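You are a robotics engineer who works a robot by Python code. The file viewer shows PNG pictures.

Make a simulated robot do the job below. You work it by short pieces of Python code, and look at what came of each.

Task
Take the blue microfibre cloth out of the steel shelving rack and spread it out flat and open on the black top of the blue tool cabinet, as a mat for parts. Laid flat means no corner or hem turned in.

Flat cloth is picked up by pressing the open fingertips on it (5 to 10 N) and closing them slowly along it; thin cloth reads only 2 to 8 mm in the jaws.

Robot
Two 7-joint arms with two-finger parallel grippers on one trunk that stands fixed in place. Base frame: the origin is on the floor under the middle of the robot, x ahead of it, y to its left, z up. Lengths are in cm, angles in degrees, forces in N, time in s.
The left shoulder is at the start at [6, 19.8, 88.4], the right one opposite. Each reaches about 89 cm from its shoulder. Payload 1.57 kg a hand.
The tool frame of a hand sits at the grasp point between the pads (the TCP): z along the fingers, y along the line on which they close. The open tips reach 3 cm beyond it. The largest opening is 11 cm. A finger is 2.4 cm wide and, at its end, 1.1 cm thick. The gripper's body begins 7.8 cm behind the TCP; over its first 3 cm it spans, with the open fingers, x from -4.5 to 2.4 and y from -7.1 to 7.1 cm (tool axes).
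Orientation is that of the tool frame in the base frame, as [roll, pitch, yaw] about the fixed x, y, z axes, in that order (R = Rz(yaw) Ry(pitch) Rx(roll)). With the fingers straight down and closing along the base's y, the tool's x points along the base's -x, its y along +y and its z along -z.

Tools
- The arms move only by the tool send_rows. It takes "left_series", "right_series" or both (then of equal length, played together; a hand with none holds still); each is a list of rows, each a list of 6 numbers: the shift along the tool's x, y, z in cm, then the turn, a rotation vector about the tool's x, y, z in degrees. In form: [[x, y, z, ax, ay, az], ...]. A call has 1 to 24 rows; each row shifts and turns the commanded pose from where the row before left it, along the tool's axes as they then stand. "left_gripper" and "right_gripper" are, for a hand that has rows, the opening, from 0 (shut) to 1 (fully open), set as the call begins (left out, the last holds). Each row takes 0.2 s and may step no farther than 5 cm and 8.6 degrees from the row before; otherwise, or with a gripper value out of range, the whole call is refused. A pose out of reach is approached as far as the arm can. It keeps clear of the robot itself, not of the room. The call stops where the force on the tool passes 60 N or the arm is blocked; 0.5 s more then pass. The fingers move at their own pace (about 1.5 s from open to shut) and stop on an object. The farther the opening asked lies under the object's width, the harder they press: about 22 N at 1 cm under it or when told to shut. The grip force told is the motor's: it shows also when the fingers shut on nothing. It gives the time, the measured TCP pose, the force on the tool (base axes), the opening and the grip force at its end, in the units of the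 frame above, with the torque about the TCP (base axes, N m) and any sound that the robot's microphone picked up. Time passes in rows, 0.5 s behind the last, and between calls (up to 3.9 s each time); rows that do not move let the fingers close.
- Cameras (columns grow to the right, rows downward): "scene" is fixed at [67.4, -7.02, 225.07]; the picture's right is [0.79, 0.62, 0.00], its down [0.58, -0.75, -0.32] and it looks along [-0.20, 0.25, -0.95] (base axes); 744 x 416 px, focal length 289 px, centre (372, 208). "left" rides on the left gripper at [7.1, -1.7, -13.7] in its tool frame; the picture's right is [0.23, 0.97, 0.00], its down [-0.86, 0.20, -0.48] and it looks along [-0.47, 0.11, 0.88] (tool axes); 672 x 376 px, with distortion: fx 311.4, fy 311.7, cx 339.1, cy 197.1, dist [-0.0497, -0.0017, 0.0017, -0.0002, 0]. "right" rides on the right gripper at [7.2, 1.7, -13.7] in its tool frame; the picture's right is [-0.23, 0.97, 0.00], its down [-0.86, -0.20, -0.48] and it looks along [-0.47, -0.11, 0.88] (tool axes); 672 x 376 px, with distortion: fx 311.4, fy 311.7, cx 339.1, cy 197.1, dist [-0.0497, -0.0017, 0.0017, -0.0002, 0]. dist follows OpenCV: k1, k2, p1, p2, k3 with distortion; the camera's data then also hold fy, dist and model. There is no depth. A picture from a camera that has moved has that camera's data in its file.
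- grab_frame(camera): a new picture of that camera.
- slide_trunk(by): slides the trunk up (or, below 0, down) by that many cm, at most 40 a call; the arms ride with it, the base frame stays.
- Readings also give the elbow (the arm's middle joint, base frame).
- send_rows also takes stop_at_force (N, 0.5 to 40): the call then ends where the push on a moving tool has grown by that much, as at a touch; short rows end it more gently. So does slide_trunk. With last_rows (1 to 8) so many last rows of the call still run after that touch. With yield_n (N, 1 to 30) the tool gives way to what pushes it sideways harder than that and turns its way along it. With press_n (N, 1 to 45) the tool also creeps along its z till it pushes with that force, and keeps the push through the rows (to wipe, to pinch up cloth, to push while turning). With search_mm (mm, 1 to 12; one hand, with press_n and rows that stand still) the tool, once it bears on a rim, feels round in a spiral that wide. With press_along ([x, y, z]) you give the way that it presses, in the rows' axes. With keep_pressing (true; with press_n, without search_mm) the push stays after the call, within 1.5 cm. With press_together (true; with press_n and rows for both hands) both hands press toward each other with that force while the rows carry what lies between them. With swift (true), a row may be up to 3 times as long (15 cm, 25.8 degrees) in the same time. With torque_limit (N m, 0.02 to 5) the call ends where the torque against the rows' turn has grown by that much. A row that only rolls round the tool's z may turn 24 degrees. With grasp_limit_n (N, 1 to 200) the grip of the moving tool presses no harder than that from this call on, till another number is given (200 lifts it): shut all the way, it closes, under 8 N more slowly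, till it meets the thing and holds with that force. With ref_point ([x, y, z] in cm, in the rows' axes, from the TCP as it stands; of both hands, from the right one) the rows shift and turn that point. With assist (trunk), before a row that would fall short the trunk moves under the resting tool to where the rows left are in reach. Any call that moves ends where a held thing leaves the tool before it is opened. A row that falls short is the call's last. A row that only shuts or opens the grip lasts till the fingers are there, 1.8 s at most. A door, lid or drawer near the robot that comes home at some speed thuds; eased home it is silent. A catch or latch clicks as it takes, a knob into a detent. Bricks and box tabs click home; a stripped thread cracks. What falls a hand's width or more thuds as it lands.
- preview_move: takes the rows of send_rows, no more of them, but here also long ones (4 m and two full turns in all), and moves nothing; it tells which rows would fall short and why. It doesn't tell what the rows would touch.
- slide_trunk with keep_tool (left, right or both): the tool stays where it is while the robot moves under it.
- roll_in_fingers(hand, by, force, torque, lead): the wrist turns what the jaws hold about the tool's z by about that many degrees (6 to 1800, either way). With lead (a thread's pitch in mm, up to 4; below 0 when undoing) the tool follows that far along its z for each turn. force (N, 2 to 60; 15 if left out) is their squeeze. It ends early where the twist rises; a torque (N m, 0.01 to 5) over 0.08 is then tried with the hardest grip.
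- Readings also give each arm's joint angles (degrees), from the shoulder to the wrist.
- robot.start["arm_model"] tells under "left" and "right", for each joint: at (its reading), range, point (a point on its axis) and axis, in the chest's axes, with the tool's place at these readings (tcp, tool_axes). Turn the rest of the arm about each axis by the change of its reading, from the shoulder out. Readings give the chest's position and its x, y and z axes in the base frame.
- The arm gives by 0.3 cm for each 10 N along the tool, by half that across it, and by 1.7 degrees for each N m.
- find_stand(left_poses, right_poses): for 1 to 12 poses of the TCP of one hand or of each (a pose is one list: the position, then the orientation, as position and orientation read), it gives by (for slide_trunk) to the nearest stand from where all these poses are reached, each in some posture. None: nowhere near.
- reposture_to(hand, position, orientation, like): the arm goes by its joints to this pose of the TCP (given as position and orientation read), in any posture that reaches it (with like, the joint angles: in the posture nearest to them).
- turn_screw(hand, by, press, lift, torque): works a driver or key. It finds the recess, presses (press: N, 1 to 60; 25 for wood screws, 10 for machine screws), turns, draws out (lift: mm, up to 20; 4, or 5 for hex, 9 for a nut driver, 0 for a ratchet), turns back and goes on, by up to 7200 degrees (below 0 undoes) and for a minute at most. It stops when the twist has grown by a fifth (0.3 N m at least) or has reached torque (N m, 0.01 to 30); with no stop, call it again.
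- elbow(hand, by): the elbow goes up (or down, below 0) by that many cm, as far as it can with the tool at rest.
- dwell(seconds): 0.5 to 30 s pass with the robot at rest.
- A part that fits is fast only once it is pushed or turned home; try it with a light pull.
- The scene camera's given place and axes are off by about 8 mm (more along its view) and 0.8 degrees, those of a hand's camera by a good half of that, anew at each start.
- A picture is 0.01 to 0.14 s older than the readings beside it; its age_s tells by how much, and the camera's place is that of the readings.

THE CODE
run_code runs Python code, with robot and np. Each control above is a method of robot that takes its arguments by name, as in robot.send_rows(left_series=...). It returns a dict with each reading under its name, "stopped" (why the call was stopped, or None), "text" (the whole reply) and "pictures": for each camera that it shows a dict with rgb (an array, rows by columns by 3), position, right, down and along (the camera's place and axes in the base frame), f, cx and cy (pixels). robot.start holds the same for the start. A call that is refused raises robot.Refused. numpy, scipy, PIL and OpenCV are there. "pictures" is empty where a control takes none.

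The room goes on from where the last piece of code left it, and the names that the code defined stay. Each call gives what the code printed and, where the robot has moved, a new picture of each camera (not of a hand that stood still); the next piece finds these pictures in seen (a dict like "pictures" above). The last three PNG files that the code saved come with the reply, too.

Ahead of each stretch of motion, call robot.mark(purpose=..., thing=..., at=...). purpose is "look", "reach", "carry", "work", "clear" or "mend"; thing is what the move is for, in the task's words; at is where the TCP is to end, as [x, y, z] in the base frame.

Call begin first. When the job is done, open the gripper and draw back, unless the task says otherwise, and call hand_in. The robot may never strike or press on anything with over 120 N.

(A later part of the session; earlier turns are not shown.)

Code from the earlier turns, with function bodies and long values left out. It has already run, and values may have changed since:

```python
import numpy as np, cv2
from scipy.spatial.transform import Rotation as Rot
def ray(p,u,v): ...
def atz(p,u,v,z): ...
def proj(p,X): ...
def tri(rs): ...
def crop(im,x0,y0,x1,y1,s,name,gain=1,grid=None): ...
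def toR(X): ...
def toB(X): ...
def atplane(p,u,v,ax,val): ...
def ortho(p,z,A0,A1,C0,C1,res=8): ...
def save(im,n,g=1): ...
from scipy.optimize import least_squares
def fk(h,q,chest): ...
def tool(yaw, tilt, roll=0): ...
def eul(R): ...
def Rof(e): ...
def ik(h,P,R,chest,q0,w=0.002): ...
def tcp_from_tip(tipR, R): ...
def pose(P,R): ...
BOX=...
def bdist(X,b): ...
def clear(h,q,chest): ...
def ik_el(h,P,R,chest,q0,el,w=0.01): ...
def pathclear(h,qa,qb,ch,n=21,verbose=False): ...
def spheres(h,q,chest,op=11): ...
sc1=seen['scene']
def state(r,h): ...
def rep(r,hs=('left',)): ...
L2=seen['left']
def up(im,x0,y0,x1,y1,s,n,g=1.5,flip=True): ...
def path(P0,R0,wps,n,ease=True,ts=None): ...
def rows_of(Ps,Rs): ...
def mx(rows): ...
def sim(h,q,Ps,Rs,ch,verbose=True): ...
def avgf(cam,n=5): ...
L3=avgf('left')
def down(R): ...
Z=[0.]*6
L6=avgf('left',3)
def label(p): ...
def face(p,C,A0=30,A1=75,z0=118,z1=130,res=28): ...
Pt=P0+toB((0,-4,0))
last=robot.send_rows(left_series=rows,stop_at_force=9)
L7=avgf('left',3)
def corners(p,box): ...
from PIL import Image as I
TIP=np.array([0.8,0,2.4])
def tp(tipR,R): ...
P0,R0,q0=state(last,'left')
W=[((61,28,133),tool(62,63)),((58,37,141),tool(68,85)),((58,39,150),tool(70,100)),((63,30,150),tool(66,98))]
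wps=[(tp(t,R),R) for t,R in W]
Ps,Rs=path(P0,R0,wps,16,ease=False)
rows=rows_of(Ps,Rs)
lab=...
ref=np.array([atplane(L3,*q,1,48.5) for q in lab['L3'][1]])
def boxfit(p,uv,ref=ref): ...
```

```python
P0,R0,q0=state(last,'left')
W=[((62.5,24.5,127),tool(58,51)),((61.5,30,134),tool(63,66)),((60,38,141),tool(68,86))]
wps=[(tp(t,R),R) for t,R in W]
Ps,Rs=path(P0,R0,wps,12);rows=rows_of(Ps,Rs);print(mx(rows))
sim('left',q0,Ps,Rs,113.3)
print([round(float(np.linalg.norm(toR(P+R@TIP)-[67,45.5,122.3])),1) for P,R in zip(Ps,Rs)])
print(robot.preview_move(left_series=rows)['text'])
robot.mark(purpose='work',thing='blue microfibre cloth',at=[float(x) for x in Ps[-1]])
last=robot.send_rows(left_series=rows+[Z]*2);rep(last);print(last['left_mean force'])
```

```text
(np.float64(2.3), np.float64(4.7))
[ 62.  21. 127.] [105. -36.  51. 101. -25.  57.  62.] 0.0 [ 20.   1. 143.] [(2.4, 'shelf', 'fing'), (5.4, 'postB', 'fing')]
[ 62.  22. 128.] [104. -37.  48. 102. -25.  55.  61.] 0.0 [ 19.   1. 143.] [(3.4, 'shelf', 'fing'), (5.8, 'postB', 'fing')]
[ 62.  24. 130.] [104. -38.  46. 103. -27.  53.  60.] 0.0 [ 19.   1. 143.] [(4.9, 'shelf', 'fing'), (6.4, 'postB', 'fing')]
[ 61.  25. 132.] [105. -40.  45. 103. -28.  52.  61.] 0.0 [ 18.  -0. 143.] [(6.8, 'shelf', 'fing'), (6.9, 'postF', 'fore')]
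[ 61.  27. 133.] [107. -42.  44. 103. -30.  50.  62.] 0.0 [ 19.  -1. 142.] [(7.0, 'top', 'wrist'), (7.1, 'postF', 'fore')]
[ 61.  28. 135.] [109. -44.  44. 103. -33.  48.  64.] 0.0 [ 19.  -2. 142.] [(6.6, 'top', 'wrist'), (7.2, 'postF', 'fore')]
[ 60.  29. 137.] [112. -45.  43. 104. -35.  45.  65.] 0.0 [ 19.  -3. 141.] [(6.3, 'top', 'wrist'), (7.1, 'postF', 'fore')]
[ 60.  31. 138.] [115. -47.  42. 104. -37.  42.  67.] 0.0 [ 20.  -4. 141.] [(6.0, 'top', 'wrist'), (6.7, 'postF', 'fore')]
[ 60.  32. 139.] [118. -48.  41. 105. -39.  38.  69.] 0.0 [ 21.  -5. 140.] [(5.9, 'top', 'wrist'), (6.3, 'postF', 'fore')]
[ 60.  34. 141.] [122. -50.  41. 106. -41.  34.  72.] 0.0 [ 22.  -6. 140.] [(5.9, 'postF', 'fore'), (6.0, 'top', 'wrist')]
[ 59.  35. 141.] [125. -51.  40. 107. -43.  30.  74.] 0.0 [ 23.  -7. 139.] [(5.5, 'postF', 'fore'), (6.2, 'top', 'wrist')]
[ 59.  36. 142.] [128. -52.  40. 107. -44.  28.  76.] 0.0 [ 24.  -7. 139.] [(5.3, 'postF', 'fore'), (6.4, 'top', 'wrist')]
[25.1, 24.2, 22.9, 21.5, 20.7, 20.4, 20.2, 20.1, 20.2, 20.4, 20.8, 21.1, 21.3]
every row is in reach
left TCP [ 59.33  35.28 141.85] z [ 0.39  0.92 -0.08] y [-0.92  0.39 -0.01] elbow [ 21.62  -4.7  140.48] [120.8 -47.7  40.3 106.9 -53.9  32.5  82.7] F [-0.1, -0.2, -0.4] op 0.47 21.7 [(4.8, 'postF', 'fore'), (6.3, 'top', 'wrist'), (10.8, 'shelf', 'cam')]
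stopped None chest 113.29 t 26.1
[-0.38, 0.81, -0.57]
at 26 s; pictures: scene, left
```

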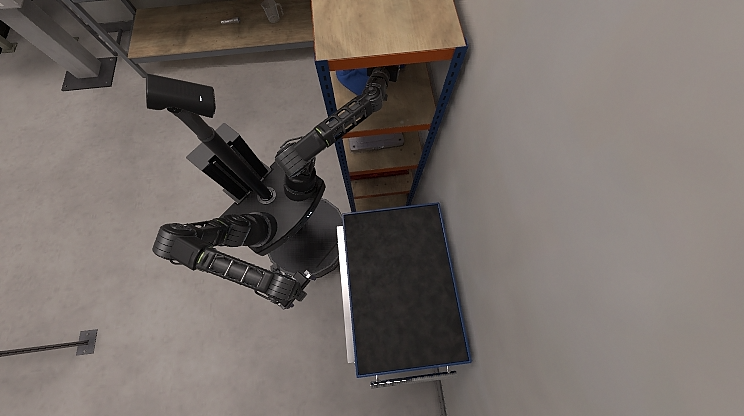

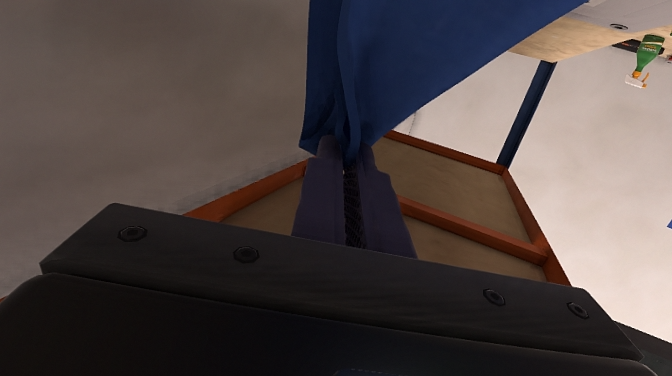

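```python
L8=avgf('left',3)
up(L8['rgb'],150,0,672,300,3,'a.png',2)
for z in (155,157,159): print(z,[atplane(L8,*q,2,z).round(1) for q in [(399,197),(549,250),(387,131),(505,166),(183,214),(305,160),(572,290)]])
print('screw',atplane(L8,619,26,2,125.3))
print('earlier far-left screw',atplane(L2,554.5,245.3,2,125.3),'near-left',atplane(L2,573,232.5,2,125.3),atplane(L3,634.5,254.5,2,125.3),atplane(L3,587.5,269.8,2,125.3))
print('camera',toR(L8['position']))
P0,R0,q0=state(last,'left')
W=[((60,39,149),tool(68,98))]
wps=[(tp(t,R),R) for t,R in W]
Ps,Rs=path(P0,R0,wps,8,ease=False);rows=rows_of(Ps,Rs);print(mx(rows))
sim('left',q0,Ps,Rs,113.3)
print(robot.preview_move(left_series=rows)['text'])
```

```text
155 [array([ 59.6,  73.9, 155. ]), array([ 33.9,  75.2, 155. ]), array([ 76.2, 135. , 155. ]), array([ 33.3, 141.4, 155. ]), array([ 79.,  45., 155.]), array([ 79.2,  75.2, 155. ]), array([ 33.5,  63.8, 155. ])]
157 [array([ 60. ,  79.4, 157. ]), array([ 31.6,  80.8, 157. ]), array([ 78.3, 146.8, 157. ]), array([ 31. , 153.9, 157. ]), array([ 81.4,  47.5, 157. ]), array([ 81.6,  80.8, 157. ]), array([ 31.2,  68.2, 157. ])]
159 [array([ 60.5,  84.8, 159. ]), array([ 29.4,  86.4, 159. ]), array([ 80.5, 158.6, 159. ]), array([ 28.7, 166.4, 159. ]), array([ 83.8,  49.9, 159. ]), array([ 84.1,  86.4, 159. ]), array([ 28.9,  72.6, 159. ])]
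screw [ 43.24  63.29 125.3 ]
earlier far-left screw [ 41.21  65.39 125.3 ] near-left [ 41.    50.69 125.3 ] [ 40.97  49.9  125.3 ] [ 41.79  63.5  125.3 ]
camera [ 55.61  21.7  135.87]
(np.float64(1.0), np.float64(1.6))
[ 59.  35. 143.] [122. -48.  40. 107. -55.  31.  84.] 0.0 [ 22.  -5. 140.] [(4.9, 'postF', 'fore'), (6.0, 'top', 'wrist')]
[ 59.  36. 144.] [123. -49.  40. 106. -56.  31.  84.] 0.0 [ 22.  -6. 140.] [(4.9, 'postF', 'fore'), (5.6, 'top', 'wrist')]
[ 59.  36. 145.] [124. -49.  40. 106. -57.  30.  85.] 0.0 [ 23.  -6. 140.] [(4.9, 'postF', 'fore'), (5.2, 'top', 'wrist')]
[ 59.  36. 146.] [125. -50.  39. 105. -57.  29.  86.] 0.0 [ 23.  -6. 140.] [(4.7, 'top', 'body'), (4.9, 'postF', 'fore')]
[ 59.  36. 147.] [127. -50.  39. 104. -58.  28.  87.] 0.0 [ 23.  -6. 139.] [(4.0, 'top', 'body'), (4.9, 'postF', 'fore')]
[ 59.  36. 148.] [128. -50.  39. 104. -59.  27.  87.] 0.0 [ 24.  -6. 139.] [(3.3, 'top', 'body'), (4.9, 'postF', 'fore')]
[ 59.  37. 149.] [128. -50.  39. 103. -62.  27.  90.] 0.0 [ 24.  -6. 139.] [(2.7, 'top', 'body'), (4.8, 'postF', 'fore')]
[ 59.  37. 149.] [128. -49.  38. 103. -66.  27.  92.] 0.0 [ 24.  -6. 139.] [(2.0, 'top', 'body'), (4.6, 'postF', 'fore')]
every row is in reach
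at 26 s; pictures: scene, a.png
```

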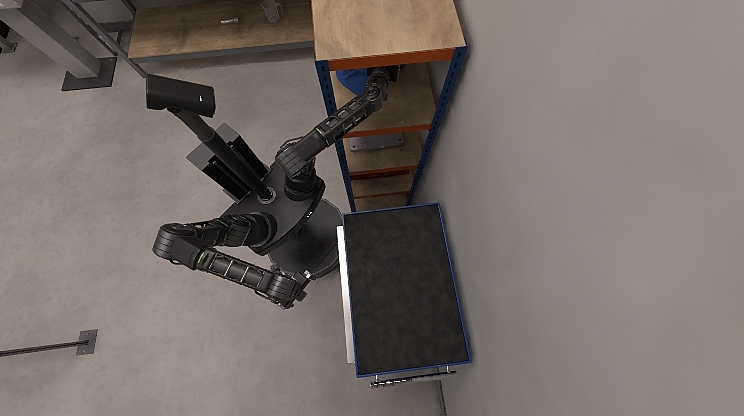

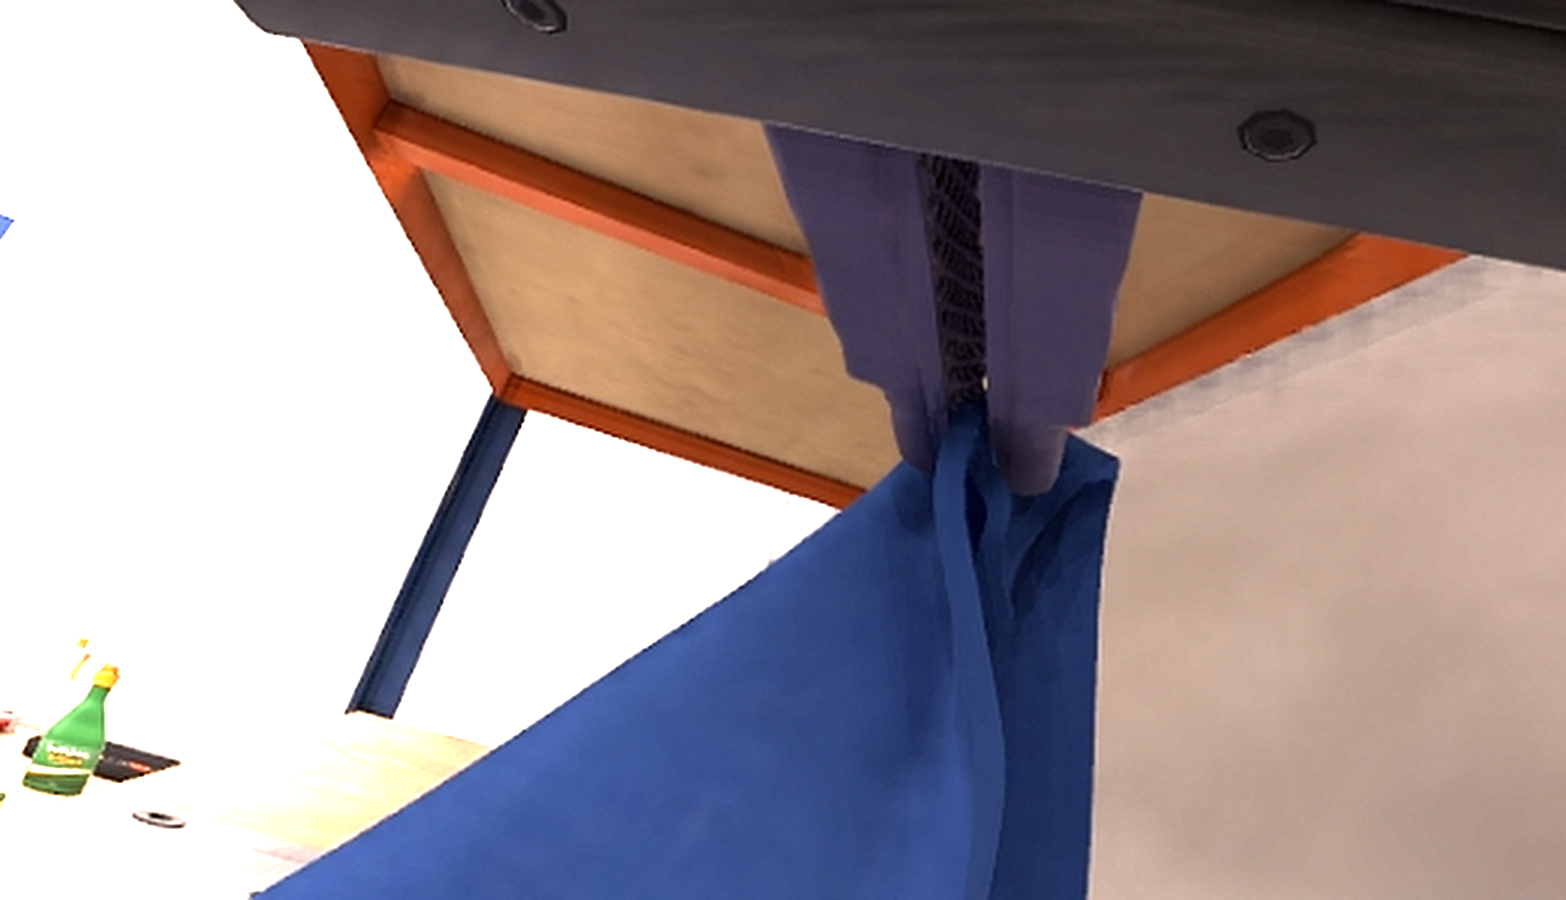

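```python
robot.mark(purpose='work',thing='blue microfibre cloth',at=[float(x) for x in Ps[-1]])
last=robot.send_rows(left_series=rows+[Z]*3,stop_at_force=16);rep(last);print(last.get('left_mean force'),last['text'][:300])
if 'left_mean force' in last: print(toR(last['left_mean force']))
save(np.hstack([ortho(p,122.5,30,80,10,60,14) for p in (sc1,last['pictures']['scene'])]),'b.png',2)
```

```text
left TCP [ 59.38  37.09 149.22] z [0.37 0.92 0.13] y [-0.93  0.37 -0.  ] elbow [ 21.5   -2.55 141.91] [117.9 -43.2  38.2 102.3 -77.4  35.2  97.4] F [-0.2, 3.2, -13.7] op 0.38 22.3 [(2.0, 'top', 'body'), (3.4, 'postF', 'fore'), (12.4, 'shelf', 'upper')]
stopped None chest 113.3 t 30.1
[-0.74, 3.17, -13.92] t: 30.1
left_position: [15.76, 68.22, 149.22]
left_orientation: [-0.8, 82.6, 112.2]
left_ft_force: [-0.2, 3.2, -13.7]
left_mean force: [-0.74, 3.17, -13.92]
left_wrist_torque: [-0.3, -0.13, -0.05]
left_opening: 0.38
left_finger_force: 22.3
left_joint angles: [117.9, -43.2, 38.2, 102.3, -77.4, 35.2, 
[  1.72   2.76 -13.92]
Traceback (most recent call last):
  File "code29", line 5, in <module>
    save(np.hstack([ortho(p,122.5,30,80,10,60,14) for p in (sc1,last['pictures']['scene'])]),'b.png',2)
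                                                                ~~~~~~~~~~~~~~~~^^^^^^^^^
KeyError: 'scene'
at 30 s; pictures: scene, left
```

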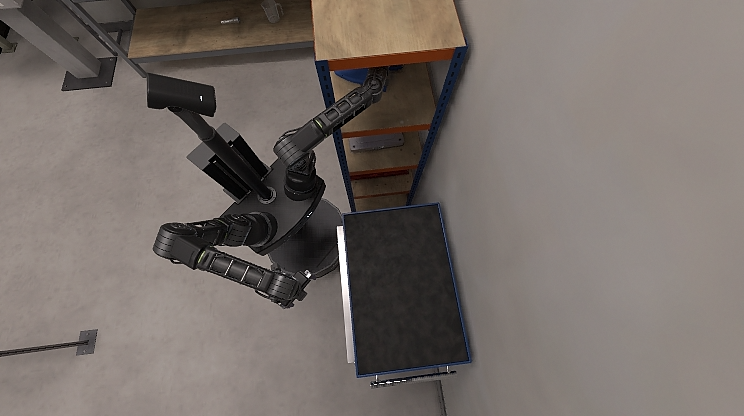

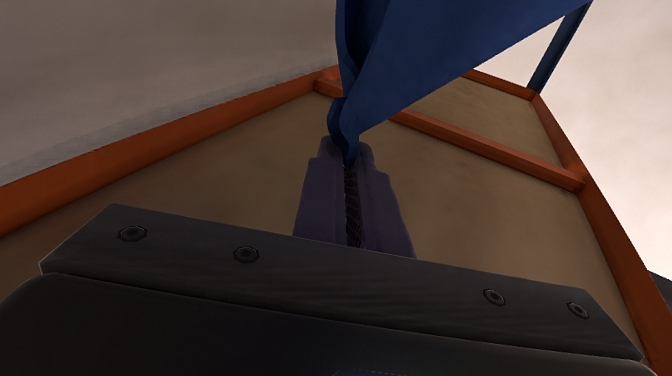

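```python
L9=avgf('left',3);s9=avgf('scene',5)
up(L9['rgb'],260,0,460,200,5,'a.png',2.5)
save(np.hstack([ortho(p,122.5,30,80,10,60,14) for p in (sc1,s9)]),'b.png',2)
crop(s9['rgb'].clip(0,255).astype(np.uint8),320,50,420,120,12,'c.png',2,10)
```

```text
at 30 s; pictures: a.png, b.png, c.png
```

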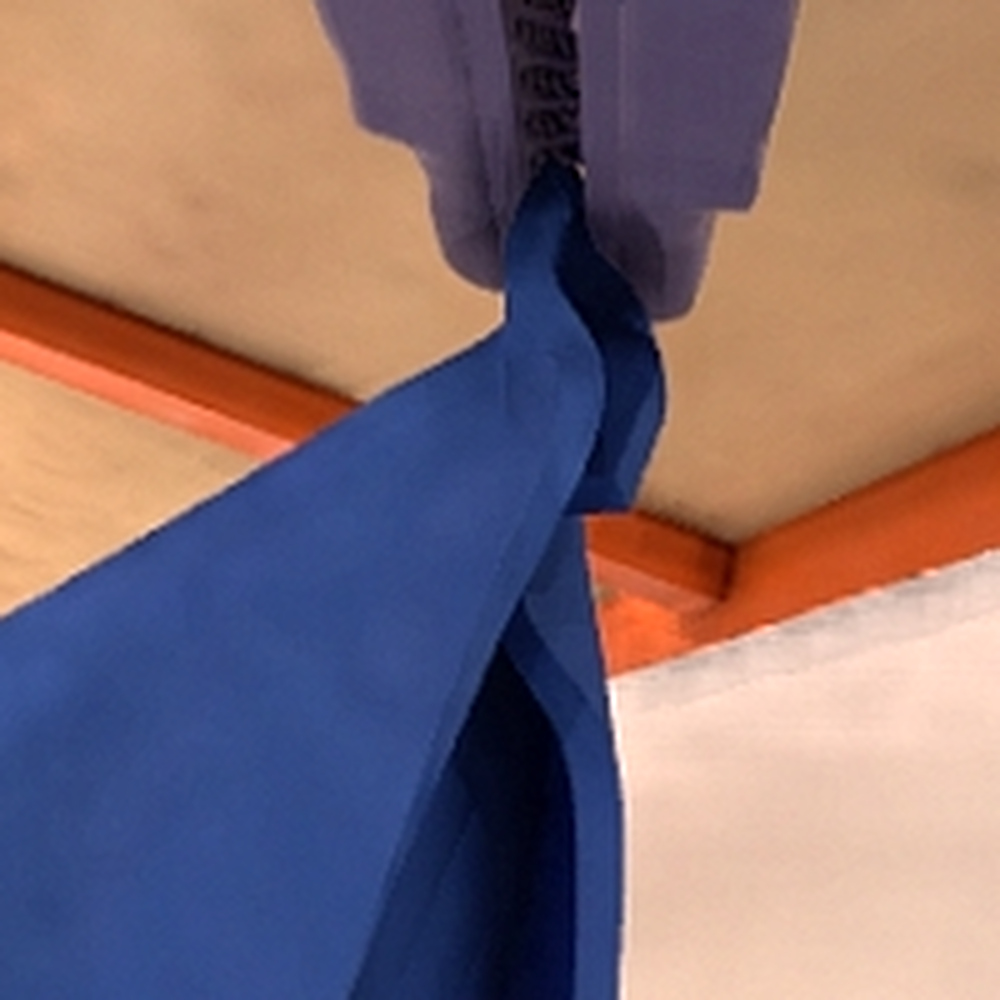

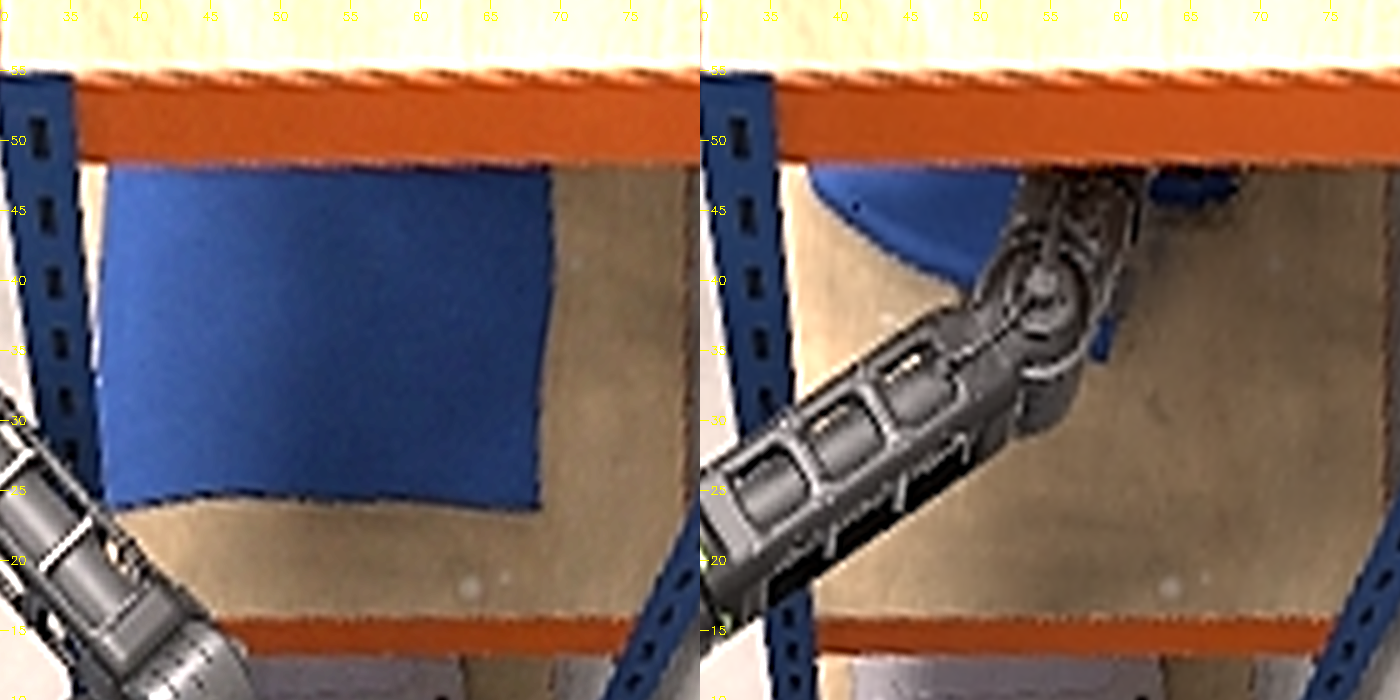

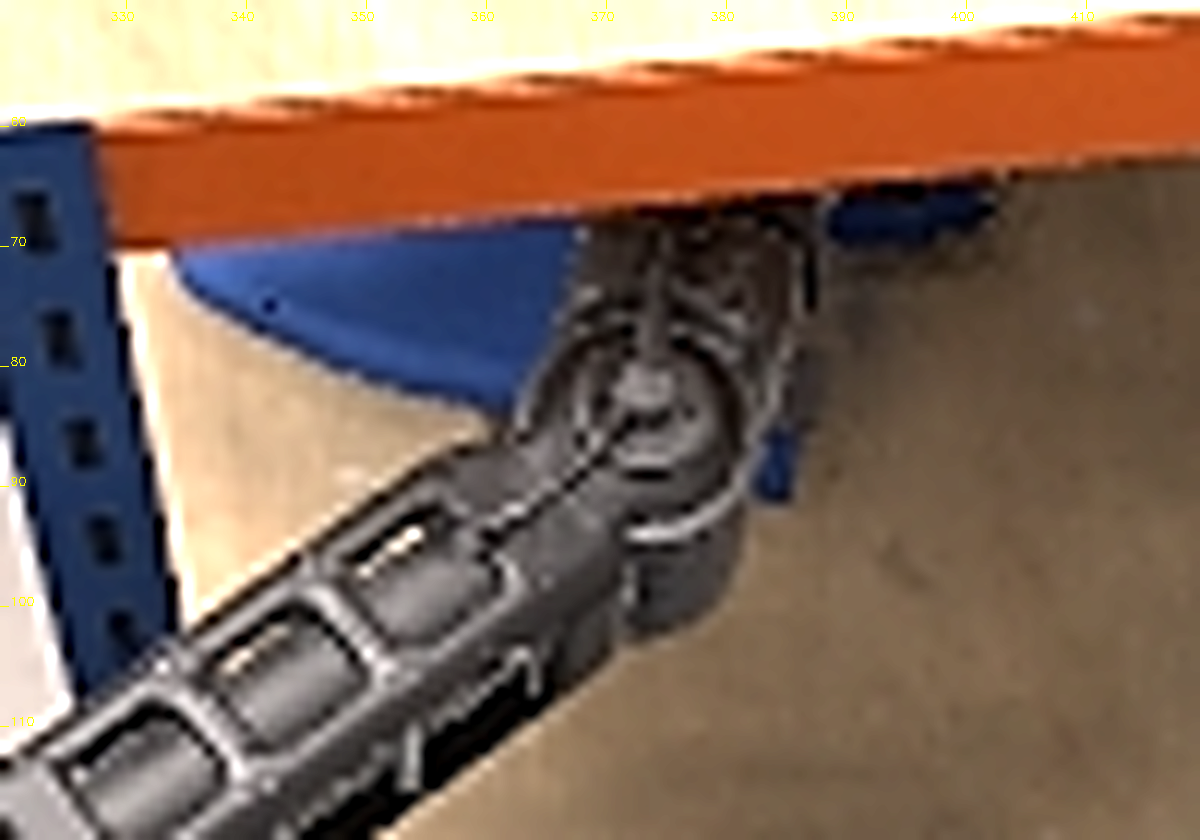

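```python
crop(L9['rgb'].clip(0,255).astype(np.uint8),0,40,672,340,2,'a.png',2.2,50)
print('back beam lower',[atplane(L9,*q,2,155).round(1) for q in [(0,187),(150,127),(315,70)]])
for A in (78,79):print('back beam upper',[atplane(L9,*q,0,A).round(1) for q in [(0,237),(150,162),(314,92)]])
print('front beam lower',[atplane(L9,*q,2,155).round(1) for q in [(541,95),(590,178),(671,310)]])
for A in (33.5,34.5):print('front beam upper',[atplane(L9,*q,0,A).round(1) for q in [(532,103),(578,194),(650,332)]])
P0,R0,q0=state(last,'left');print(toR(P0+R0@TIP))
for yaw,tilt,t in ((76,120,(61,40,155)),(80,122,(61,41,155)),(76,125,(61,40,155))):
    R=tool(yaw,tilt)
    Ps,Rs=path(P0,R0,[(tp(t,R),R)],4,ease=False);rows=rows_of(Ps,Rs);print(mx(rows))
    BOX['top']=((34.3,15.8,154.8),(79.5,19.5,160));BOX['board']=((34.3,15.8,158),(79.5,130,160))
    sim('left',q0,Ps,Rs,113.3)
    print(robot.preview_move(left_series=rows)['text'])
```

```text
back beam lower [array([ 79.1,  31.2, 155. ]), array([ 79.6,  42.9, 155. ]), array([ 80.3,  77.3, 155. ])]
back beam upper [array([ 78. ,  29.8, 157.6]), array([ 78. ,  41.3, 157.3]), array([ 78. ,  73.5, 157.5])]
back beam upper [array([ 79. ,  30. , 158.4]), array([ 79.,  42., 158.]), array([ 79. ,  75.7, 158.3])]
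front beam lower [array([ 31.9, 139.7, 155. ]), array([ 33.3,  75.8, 155. ]), array([ 32.7,  50.2, 155. ])]
front beam upper [array([ 33.5, 137.2, 157.7]), array([ 33.5,  75.2, 157.7]), array([ 33.5,  48.9, 157. ])]
front beam upper [array([ 34.5, 132.3, 157. ]), array([ 34.5,  72.9, 157. ]), array([ 34.5,  47.8, 156.2])]
[ 60.31  39.4  148.74]
(np.float64(1.3), np.float64(6.0))
[ 60.  37. 151.] [125. -44.  41. 102. -84.  35. 106.] 0.0 [ 24.  -3. 141.] [(3.3, 'top', 'body'), (4.3, 'postF', 'fore')]
[ 60.  37. 152.] [128. -43.  44. 101. -92.  39. 114.] 0.0 [ 25.  -3. 141.] [(3.6, 'top', 'body'), (4.1, 'board', 'fing')]
[ 60.  37. 153.] [ 128.  -40.   47.  100. -102.   46.  119.] 0.0 [ 25.  -2. 141.] [(2.6, 'board', 'fing'), (3.9, 'top', 'body')]
[ 60.  38. 154.] [ 128.  -35.   50.   98. -110.   55.  122.] 0.0 [ 26.   0. 142.] [(1.1, 'board', 'fing'), (3.7, 'postF', 'fore')]
every row is in reach
(np.float64(1.4), np.float64(6.8))
[ 60.  37. 151.] [126. -44.  42. 101. -84.  36. 106.] 0.0 [ 24.  -3. 141.] [(3.5, 'top', 'body'), (4.5, 'postF', 'fore')]
[ 60.  38. 152.] [128. -41.  46. 100. -95.  43. 114.] 0.0 [ 25.  -2. 141.] [(4.0, 'board', 'fing'), (4.1, 'top', 'body')]
[ 60.  38. 153.] [ 128.  -36.   50.   98. -105.   53.  118.] 0.0 [ 26.   0. 142.] [(2.6, 'board', 'fing'), (3.9, 'postF', 'fore')]
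[ 61.  39. 154.] [ 128.  -29.   54.   95. -114.   63.  119.] 0.0 [ 27.   3. 142.] [(1.1, 'board', 'fing'), (2.2, 'postF', 'elbow')]
every row is in reach
(np.float64(1.3), np.float64(7.2))
[ 60.  37. 150.] [126. -45.  42. 103. -87.  35. 109.] 0.0 [ 24.  -4. 141.] [(3.7, 'top', 'body'), (4.4, 'postF', 'fore')]
[ 60.  37. 152.] [128. -43.  45. 102. -98.  41. 119.] 0.0 [ 25.  -3. 141.] [(4.1, 'board', 'fing'), (4.3, 'top', 'body')]
[ 60.  38. 153.] [ 128.  -38.   48.  102. -109.   50.  125.] 0.0 [ 26.  -1. 141.] [(2.6, 'board', 'fing'), (4.0, 'postF', 'fore')]
[ 60.  38. 154.] [ 128.  -33.   51.  100. -118.   60.  128.] 0.0 [ 26.   2. 142.] [(1.2, 'board', 'fing'), (2.9, 'postF', 'fore')]
every row is in reach
at 30 s; pictures: scene, a.png
```

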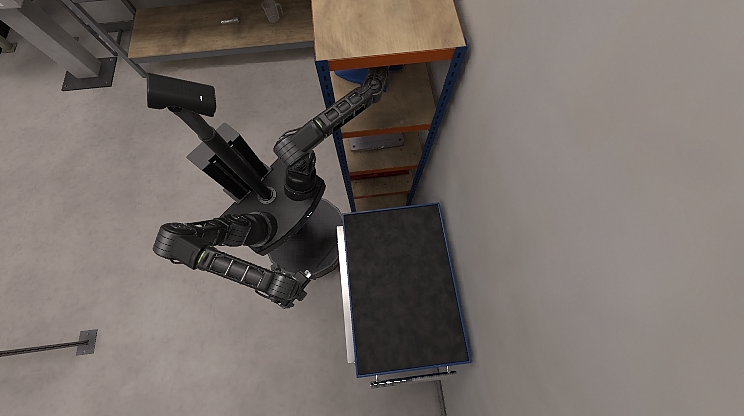

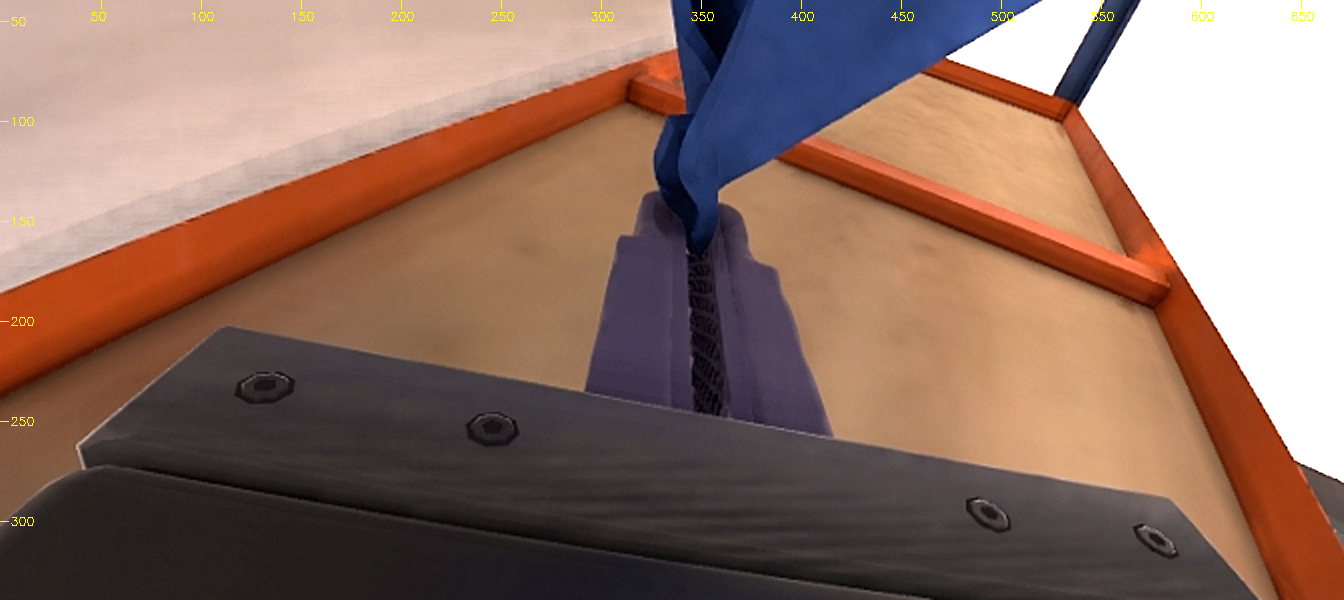

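```python
R=tool(72,116)
Ps,Rs=path(P0,R0,[(tp((62,39.5,154.3),R),R)],7,ease=False);rows=rows_of(Ps,Rs);print(mx(rows))
sim('left',q0,Ps,Rs,113.3)
robot.mark(purpose='work',thing='blue microfibre cloth',at=[float(x) for x in Ps[-1]])
last=robot.send_rows(left_series=rows+[Z]*3,stop_at_force=8);rep(last);print(last['text'][:300])
if 'left_mean force' in last: print(toR(last['left_mean force']))
L10=avgf('left',3);s10=avgf('scene',5)
crop(s10['rgb'].clip(0,255).astype(np.uint8),320,50,420,120,12,'c.png',2,10)
```

```text
(np.float64(0.7), np.float64(2.7))
[ 60.  37. 150.] [121. -43.  40. 102. -81.  35. 101.] 0.0 [ 23.  -3. 141.] [(3.1, 'top', 'body'), (3.8, 'postF', 'fore')]
[ 60.  37. 151.] [124. -44.  41. 101. -84.  35. 105.] 0.0 [ 24.  -3. 141.] [(3.1, 'top', 'body'), (4.2, 'postF', 'fore')]
[ 60.  37. 151.] [127. -44.  42. 101. -87.  35. 110.] 0.0 [ 24.  -4. 141.] [(3.2, 'top', 'body'), (4.7, 'postF', 'fore')]
[ 60.  37. 152.] [128. -44.  44. 101. -92.  37. 114.] 0.0 [ 25.  -3. 141.] [(3.2, 'top', 'body'), (4.0, 'board', 'fing')]
[ 61.  37. 153.] [128. -42.  45. 100. -97.  40. 117.] 0.0 [ 25.  -3. 141.] [(3.3, 'board', 'fing'), (3.3, 'top', 'body')]
[ 61.  37. 153.] [ 128.  -40.   46.   99. -101.   43.  119.] 0.0 [ 25.  -2. 141.] [(2.5, 'board', 'fing'), (3.4, 'top', 'body')]
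[ 61.  37. 154.] [ 128.  -38.   48.   99. -105.   47.  121.] 0.0 [ 26.  -1. 141.] [(1.8, 'board', 'fing'), (3.4, 'top', 'body')]
left TCP [ 61.13  36.96 154.01] z [0.28 0.85 0.44] y [-0.95  0.31  0.  ] elbow [ 24.59   0.37 142.23] [ 123.4  -36.1   47.    99.2 -107.9   50.4  120.4] F [-3.7, 1.2, -18.7] op 0.25 22.5 [(1.7, 'board', 'fing'), (3.3, 'top', 'body'), (3.7, 'postF', 'fore')]
stopped None chest 113.37 t 33.0
t: 33.0
left_position: [17.09, 69.36, 154.01]
left_orientation: [0.5, 63.7, 117.6]
left_ft_force: [-3.7, 1.2, -18.7]
left_mean force: [-2.89, 1.62, -18.62]
left_wrist_torque: [-0.08, -0.01, -0.03]
left_opening: 0.25
left_finger_force: 22.5
left_joint angles: [123.4, -36.1, 47.0, 99.2, -107.9, 50.4, 
[ -0.9    3.19 -18.62]
at 34 s; pictures: scene, left, c.png
```

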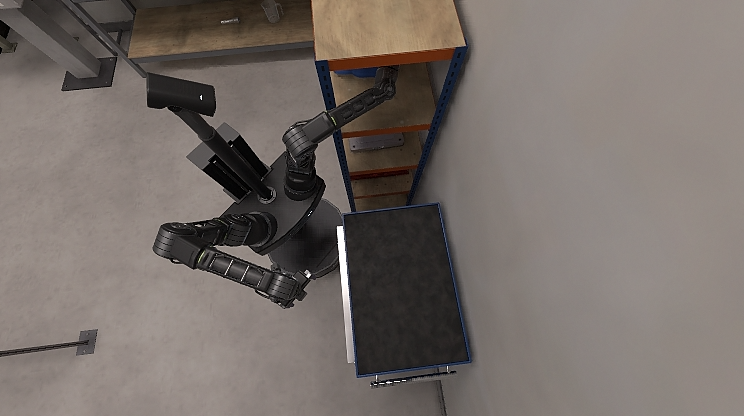

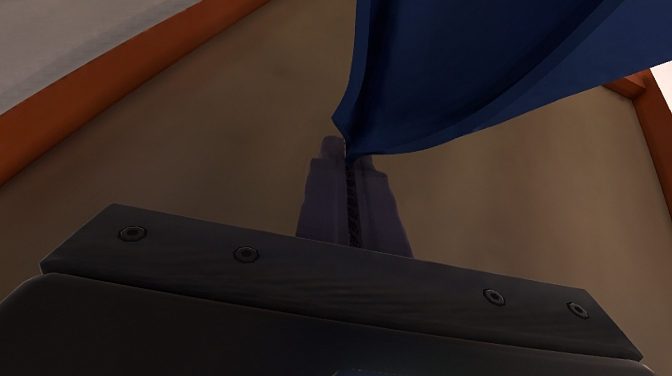

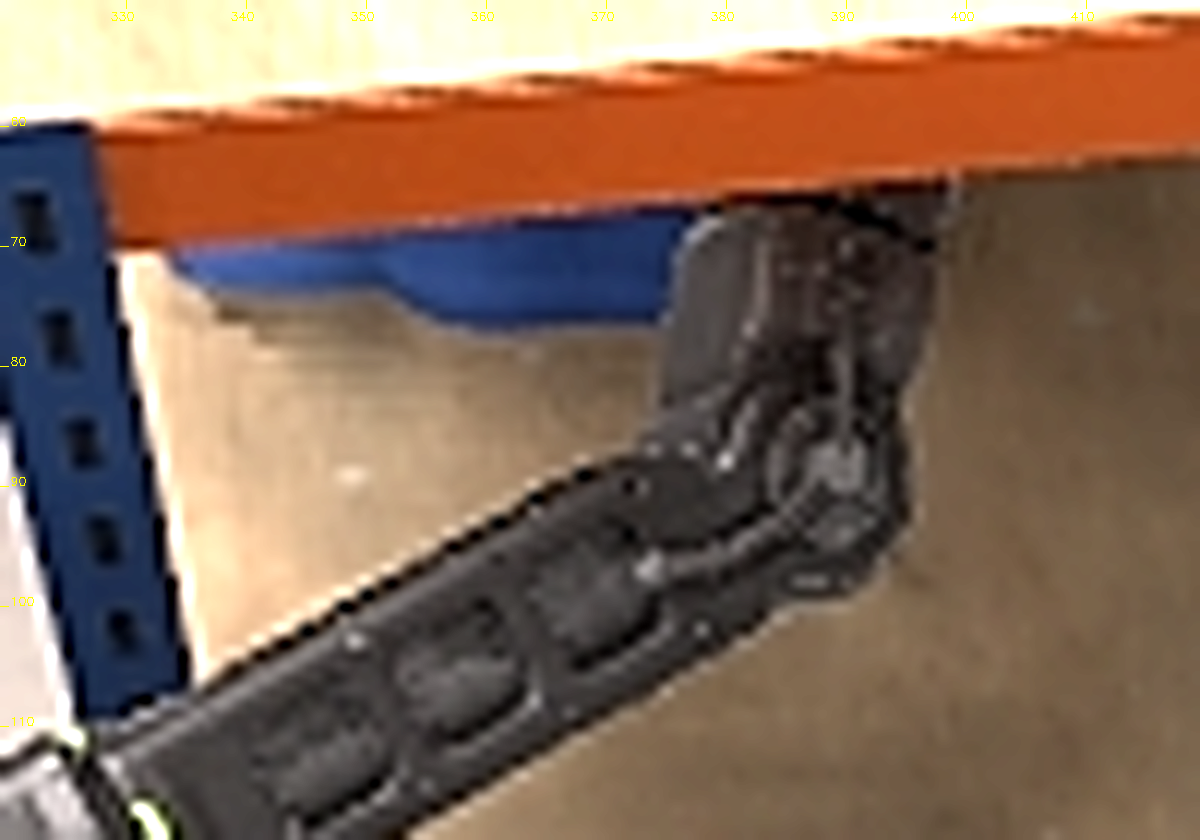

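```python
up(L10['rgb'],260,20,480,200,5,'a.png',3)
last2=robot.dwell(seconds=1.5);print(toR(last2['left_mean force']),last2['left_opening'],last2['left_position'],last2['text'][-200:])
L11=avgf('left',3)
up(L11['rgb'],260,20,480,200,5,'b.png',3)
```

```text
[ -1.45   3.23 -19.11] 0.25 [17.08, 69.37, 154.0] 18.3]
right_elbow: [10.96, -29.35, 142.79]
trunk travel left (down, up): [-58.2, 0.8]
chest position: [0.13, 0.23, 113.37]
chest axes: [[1.0, 0.0, -0.0008], [0.0, 1.0, -0.0021], [0.0008, 0.0021, 1.0]]
at 40 s; pictures: scene, a.png, b.png
```

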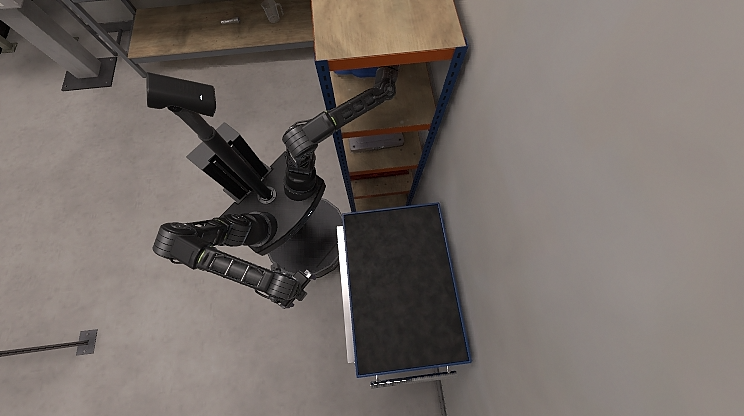

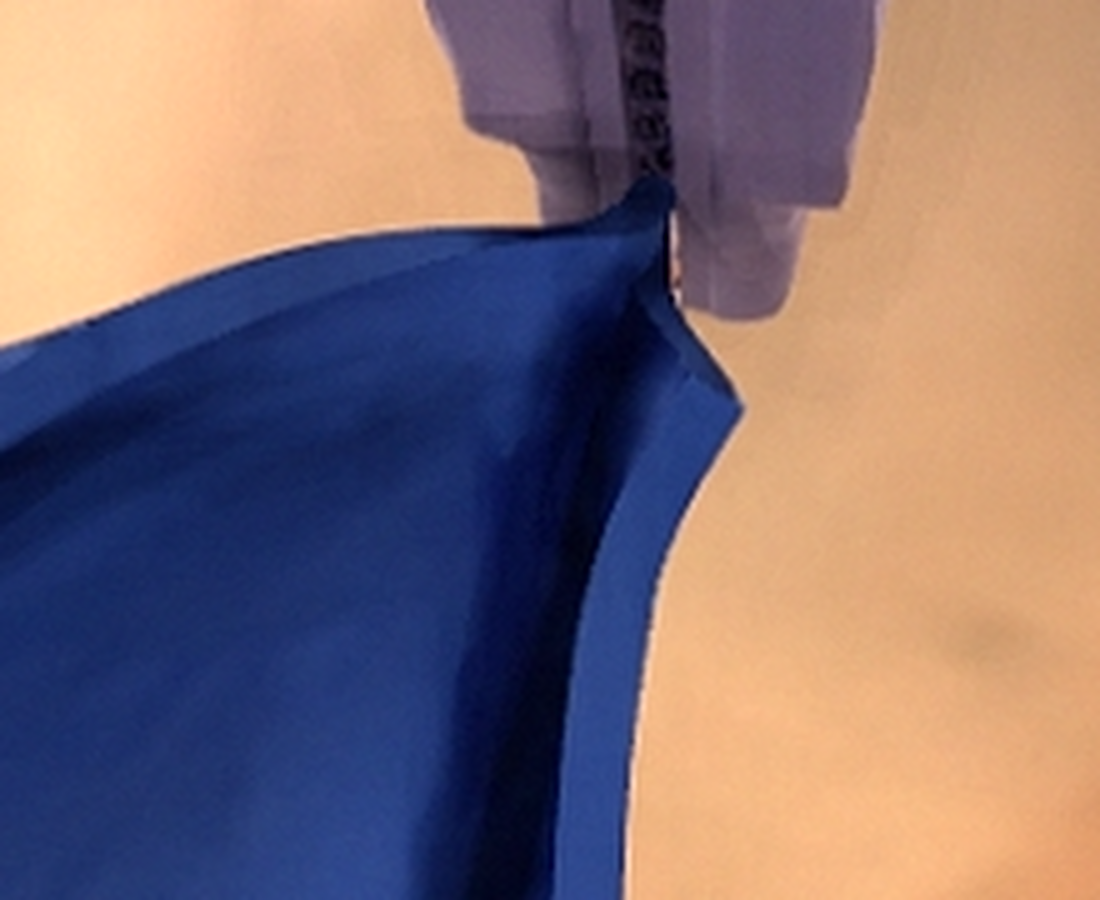

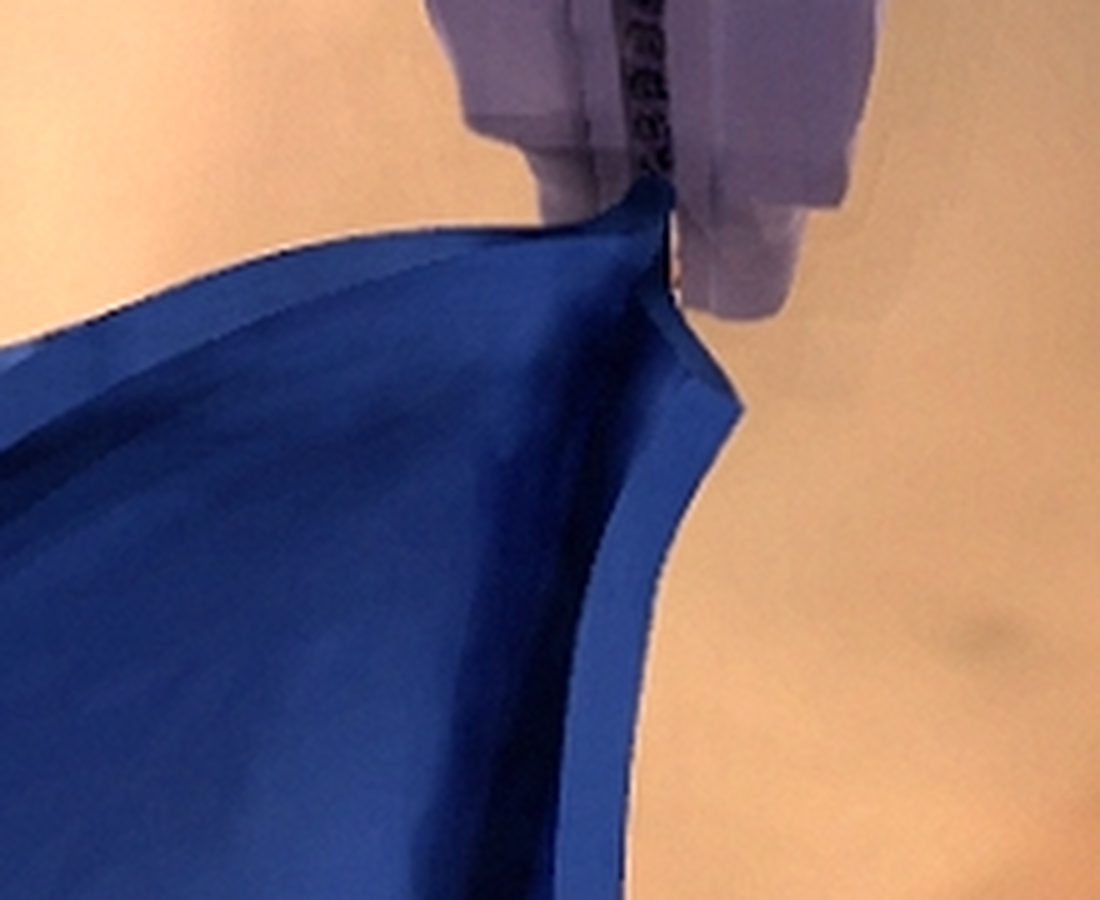

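```python
last=last2
def campred(h,P,R):
    o=np.array([7.1,-1.7,-13.7]) if h=='left' else np.array([7.2,1.7,-13.7]);s=1 if h=='left' else -1
    return dict(position=P+R@o,right=R@[.228*s,.9737,0],down=R@[-.855,.2*s,-.478],along=R@[-.465,.109*s,.878],f=311.4,fy=311.7,cx=339.1,cy=197.1,dist=np.array([-0.0497,-0.0017,0.0017,-0.0002,0]))
P0,R0,q0=state(last,'right')
for tcp,yaw,tilt in (((48,-18,131),55,75),((48,-18,131),45,75),((46,-22,130),50,75)):
    R=tool(yaw,tilt);P=toB(tcp)
    Ps,Rs=path(P0,R0,[(P,R)],18);rows=rows_of(Ps,Rs);print(mx(rows))
    q=sim('right',q0,Ps,Rs,113.3,False);print(q.round(0),toR(fk('right',q,113.3)[2][[3,5]]).round(0))
    c=campred('right',P,R);print(toR(c['position']),proj(c,toB(np.array([[39,47,122],[68,45,122],[60,45,135]]))))
    print(robot.preview_move(right_series=rows)['text'])
```

```text
(np.float64(2.8), np.float64(7.7))
[-13.  32.  24.  81.  48.  58. -89.] [[  1. -33. 138.]
 [ 35. -37. 137.]]
[ 37.95 -29.39 127.59] [[576.48  41.6 ]
 [427.95  79.61]
 [470.16 128.94]]
every row is in reach
(np.float64(2.8), np.float64(7.2))
[-13.  25.  23.  91.  53.  46. -89.] [[ -2. -32. 140.]
 [ 31. -35. 137.]]
[ 36.12 -27.47 127.59] [[654.49  21.96]
 [480.17  66.45]
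 [525.3  120.04]]
every row is in reach
(np.float64(2.6), np.float64(7.4))
[-11.  26.  19.  88.  53.  57. -93.] [[ -2. -33. 139.]
 [ 31. -40. 136.]]
[ 34.99 -32.47 126.59] [[602.    42.26]
 [452.93  79.09]
 [493.75 127.53]]
every row is in reach
at 46 s; pictures: scene
```

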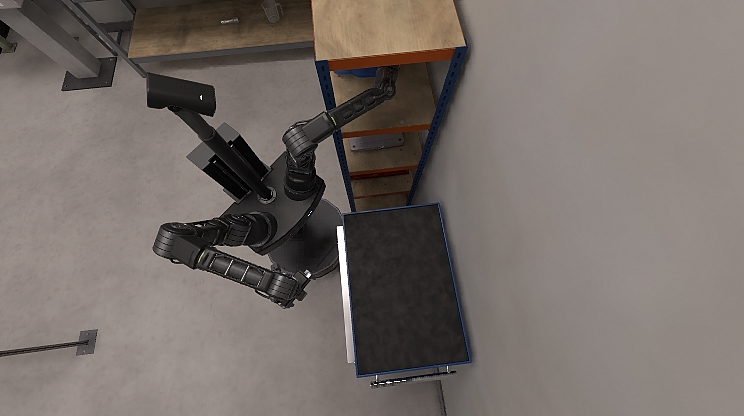

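```python
R=tool(57,74);P=toB((49,-17,134))
Ps,Rs=path(P0,R0,[(P,R)],18);rows=rows_of(Ps,Rs);print(mx(rows))
print(robot.preview_move(right_series=rows)['text'])
robot.mark(purpose='look',thing='blue microfibre cloth',at=[float(x) for x in P])
last=robot.send_rows(right_series=rows);rep(last,('left','right'))
R2=avgf('right',6)
up(R2['rgb'],390,10,630,170,6,'a.png',1.8)
```

```text
(np.float64(3.0), np.float64(7.7))
every row is in reach
left TCP [ 61.13  37.   154.05] z [0.28 0.85 0.44] y [-0.95  0.31  0.  ] elbow [ 24.71   0.11 142.18] [ 123.3  -36.2   46.8   99.2 -107.9   50.3  120.4] F [-3.4, 1.6, -18.9] op 0.25 21.9 [(1.5, 'board', 'fing'), (3.2, 'top', 'body'), (3.7, 'postF', 'fore')]
right TCP [ 48.84 -16.91 133.97] z [ 0.52  0.81 -0.28] y [-0.84  0.54  0.  ] elbow [  2.65 -32.96 138.2 ] [-15.3  34.3  24.9  72.1  42.6  61.6 -81.6] F [-0.9, 0.3, 0.7] op 11.0 0.1 [(25.9, 'wall', 'fing'), (27.3, 'postF', 'fing'), (28.9, 'shelf', 'fing')]
stopped None chest 113.44 t 54.3
at 54 s; pictures: scene, right, a.png
```

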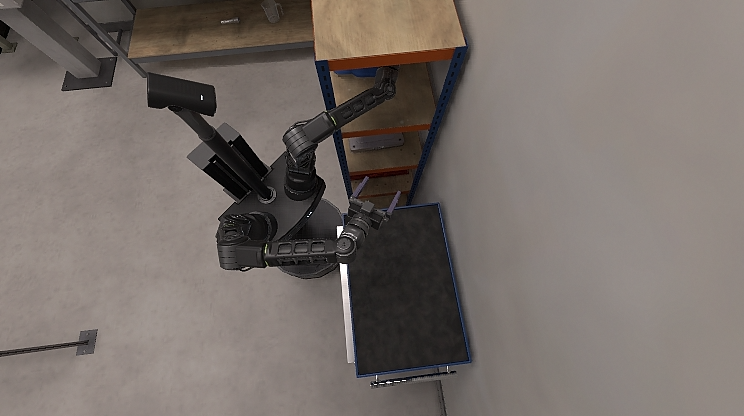

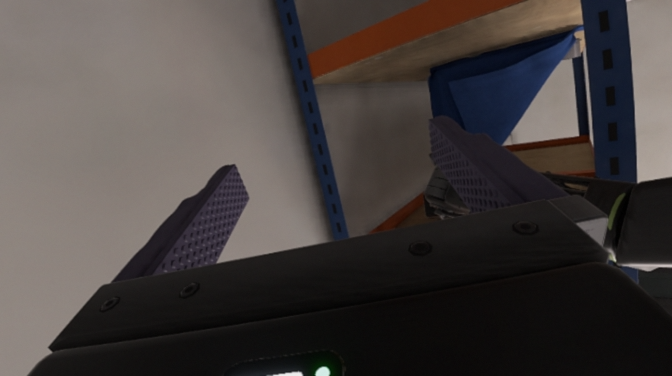

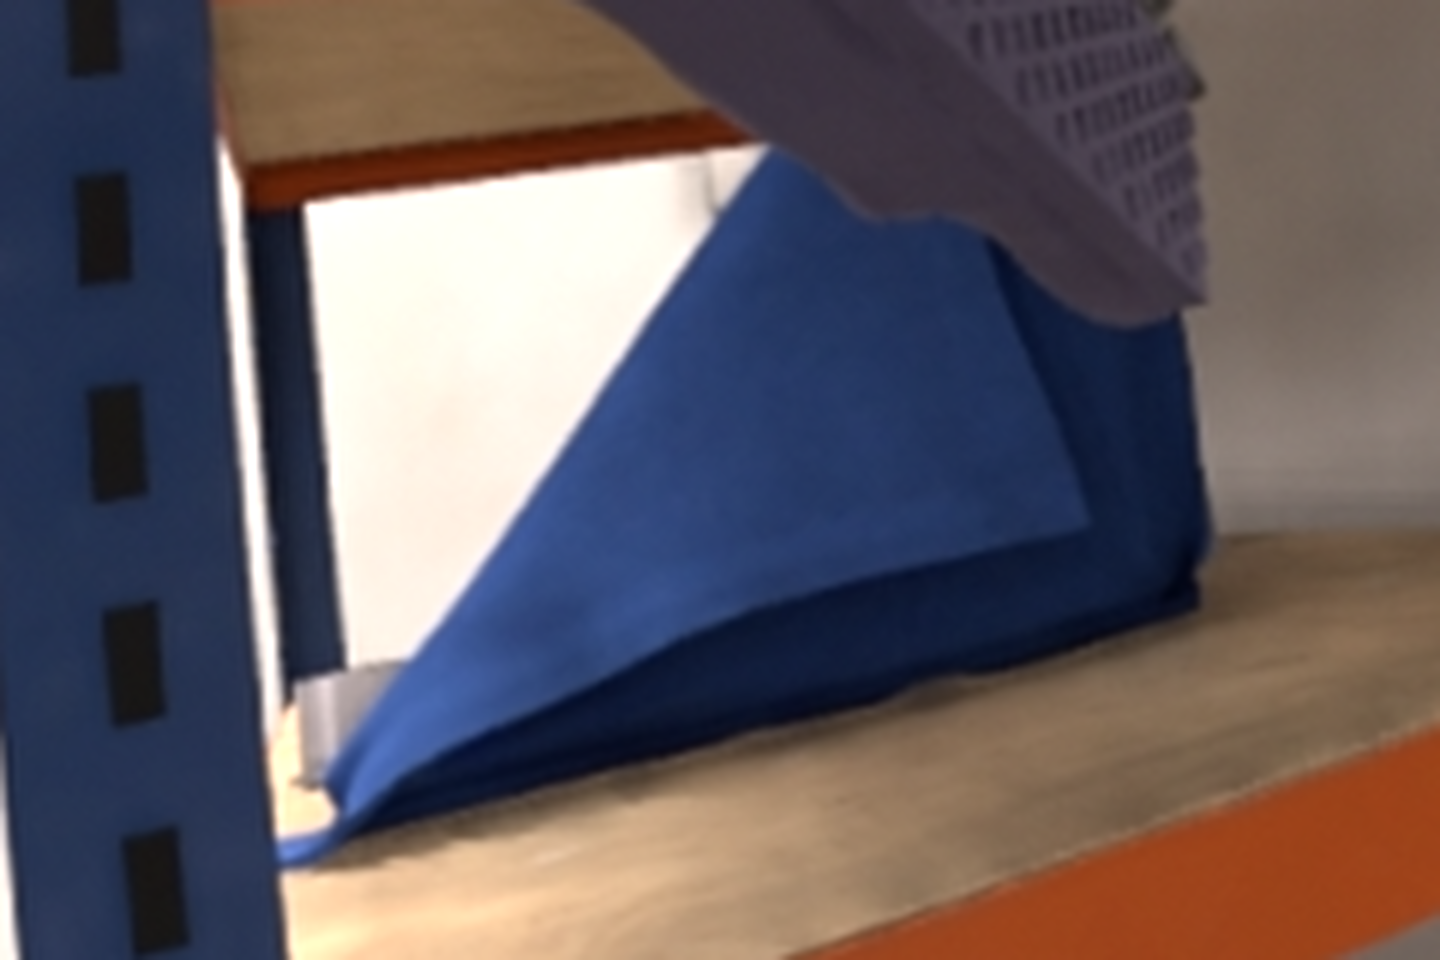

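```python
save(face(R2,45.5,30,75,116,145,30),'a.png',2.3)
save(ortho(R2,122.1,25,85,5,70,12),'b.png',2)
print('shelf edge',[atplane(R2,*q,2,122.1).round(1) for q in [(312,80),(400,48),(500,10)]])
print('shelf edge C15.7',[atplane(R2,*q,1,15.7).round(1) for q in [(312,80),(400,48),(500,10)]])
```

```text
shelf edge [array([ 73.2,  12.7, 122.1]), array([ 57.5,  13.2, 122.1]), array([ 44.8,  12.1, 122.1])]
shelf edge C15.7 [array([ 75.7,  15.7, 121.4]), array([ 58.5,  15.7, 121.6]), array([ 45.3,  15.7, 121.3])]
at 54 s; pictures: a.png, b.png
```

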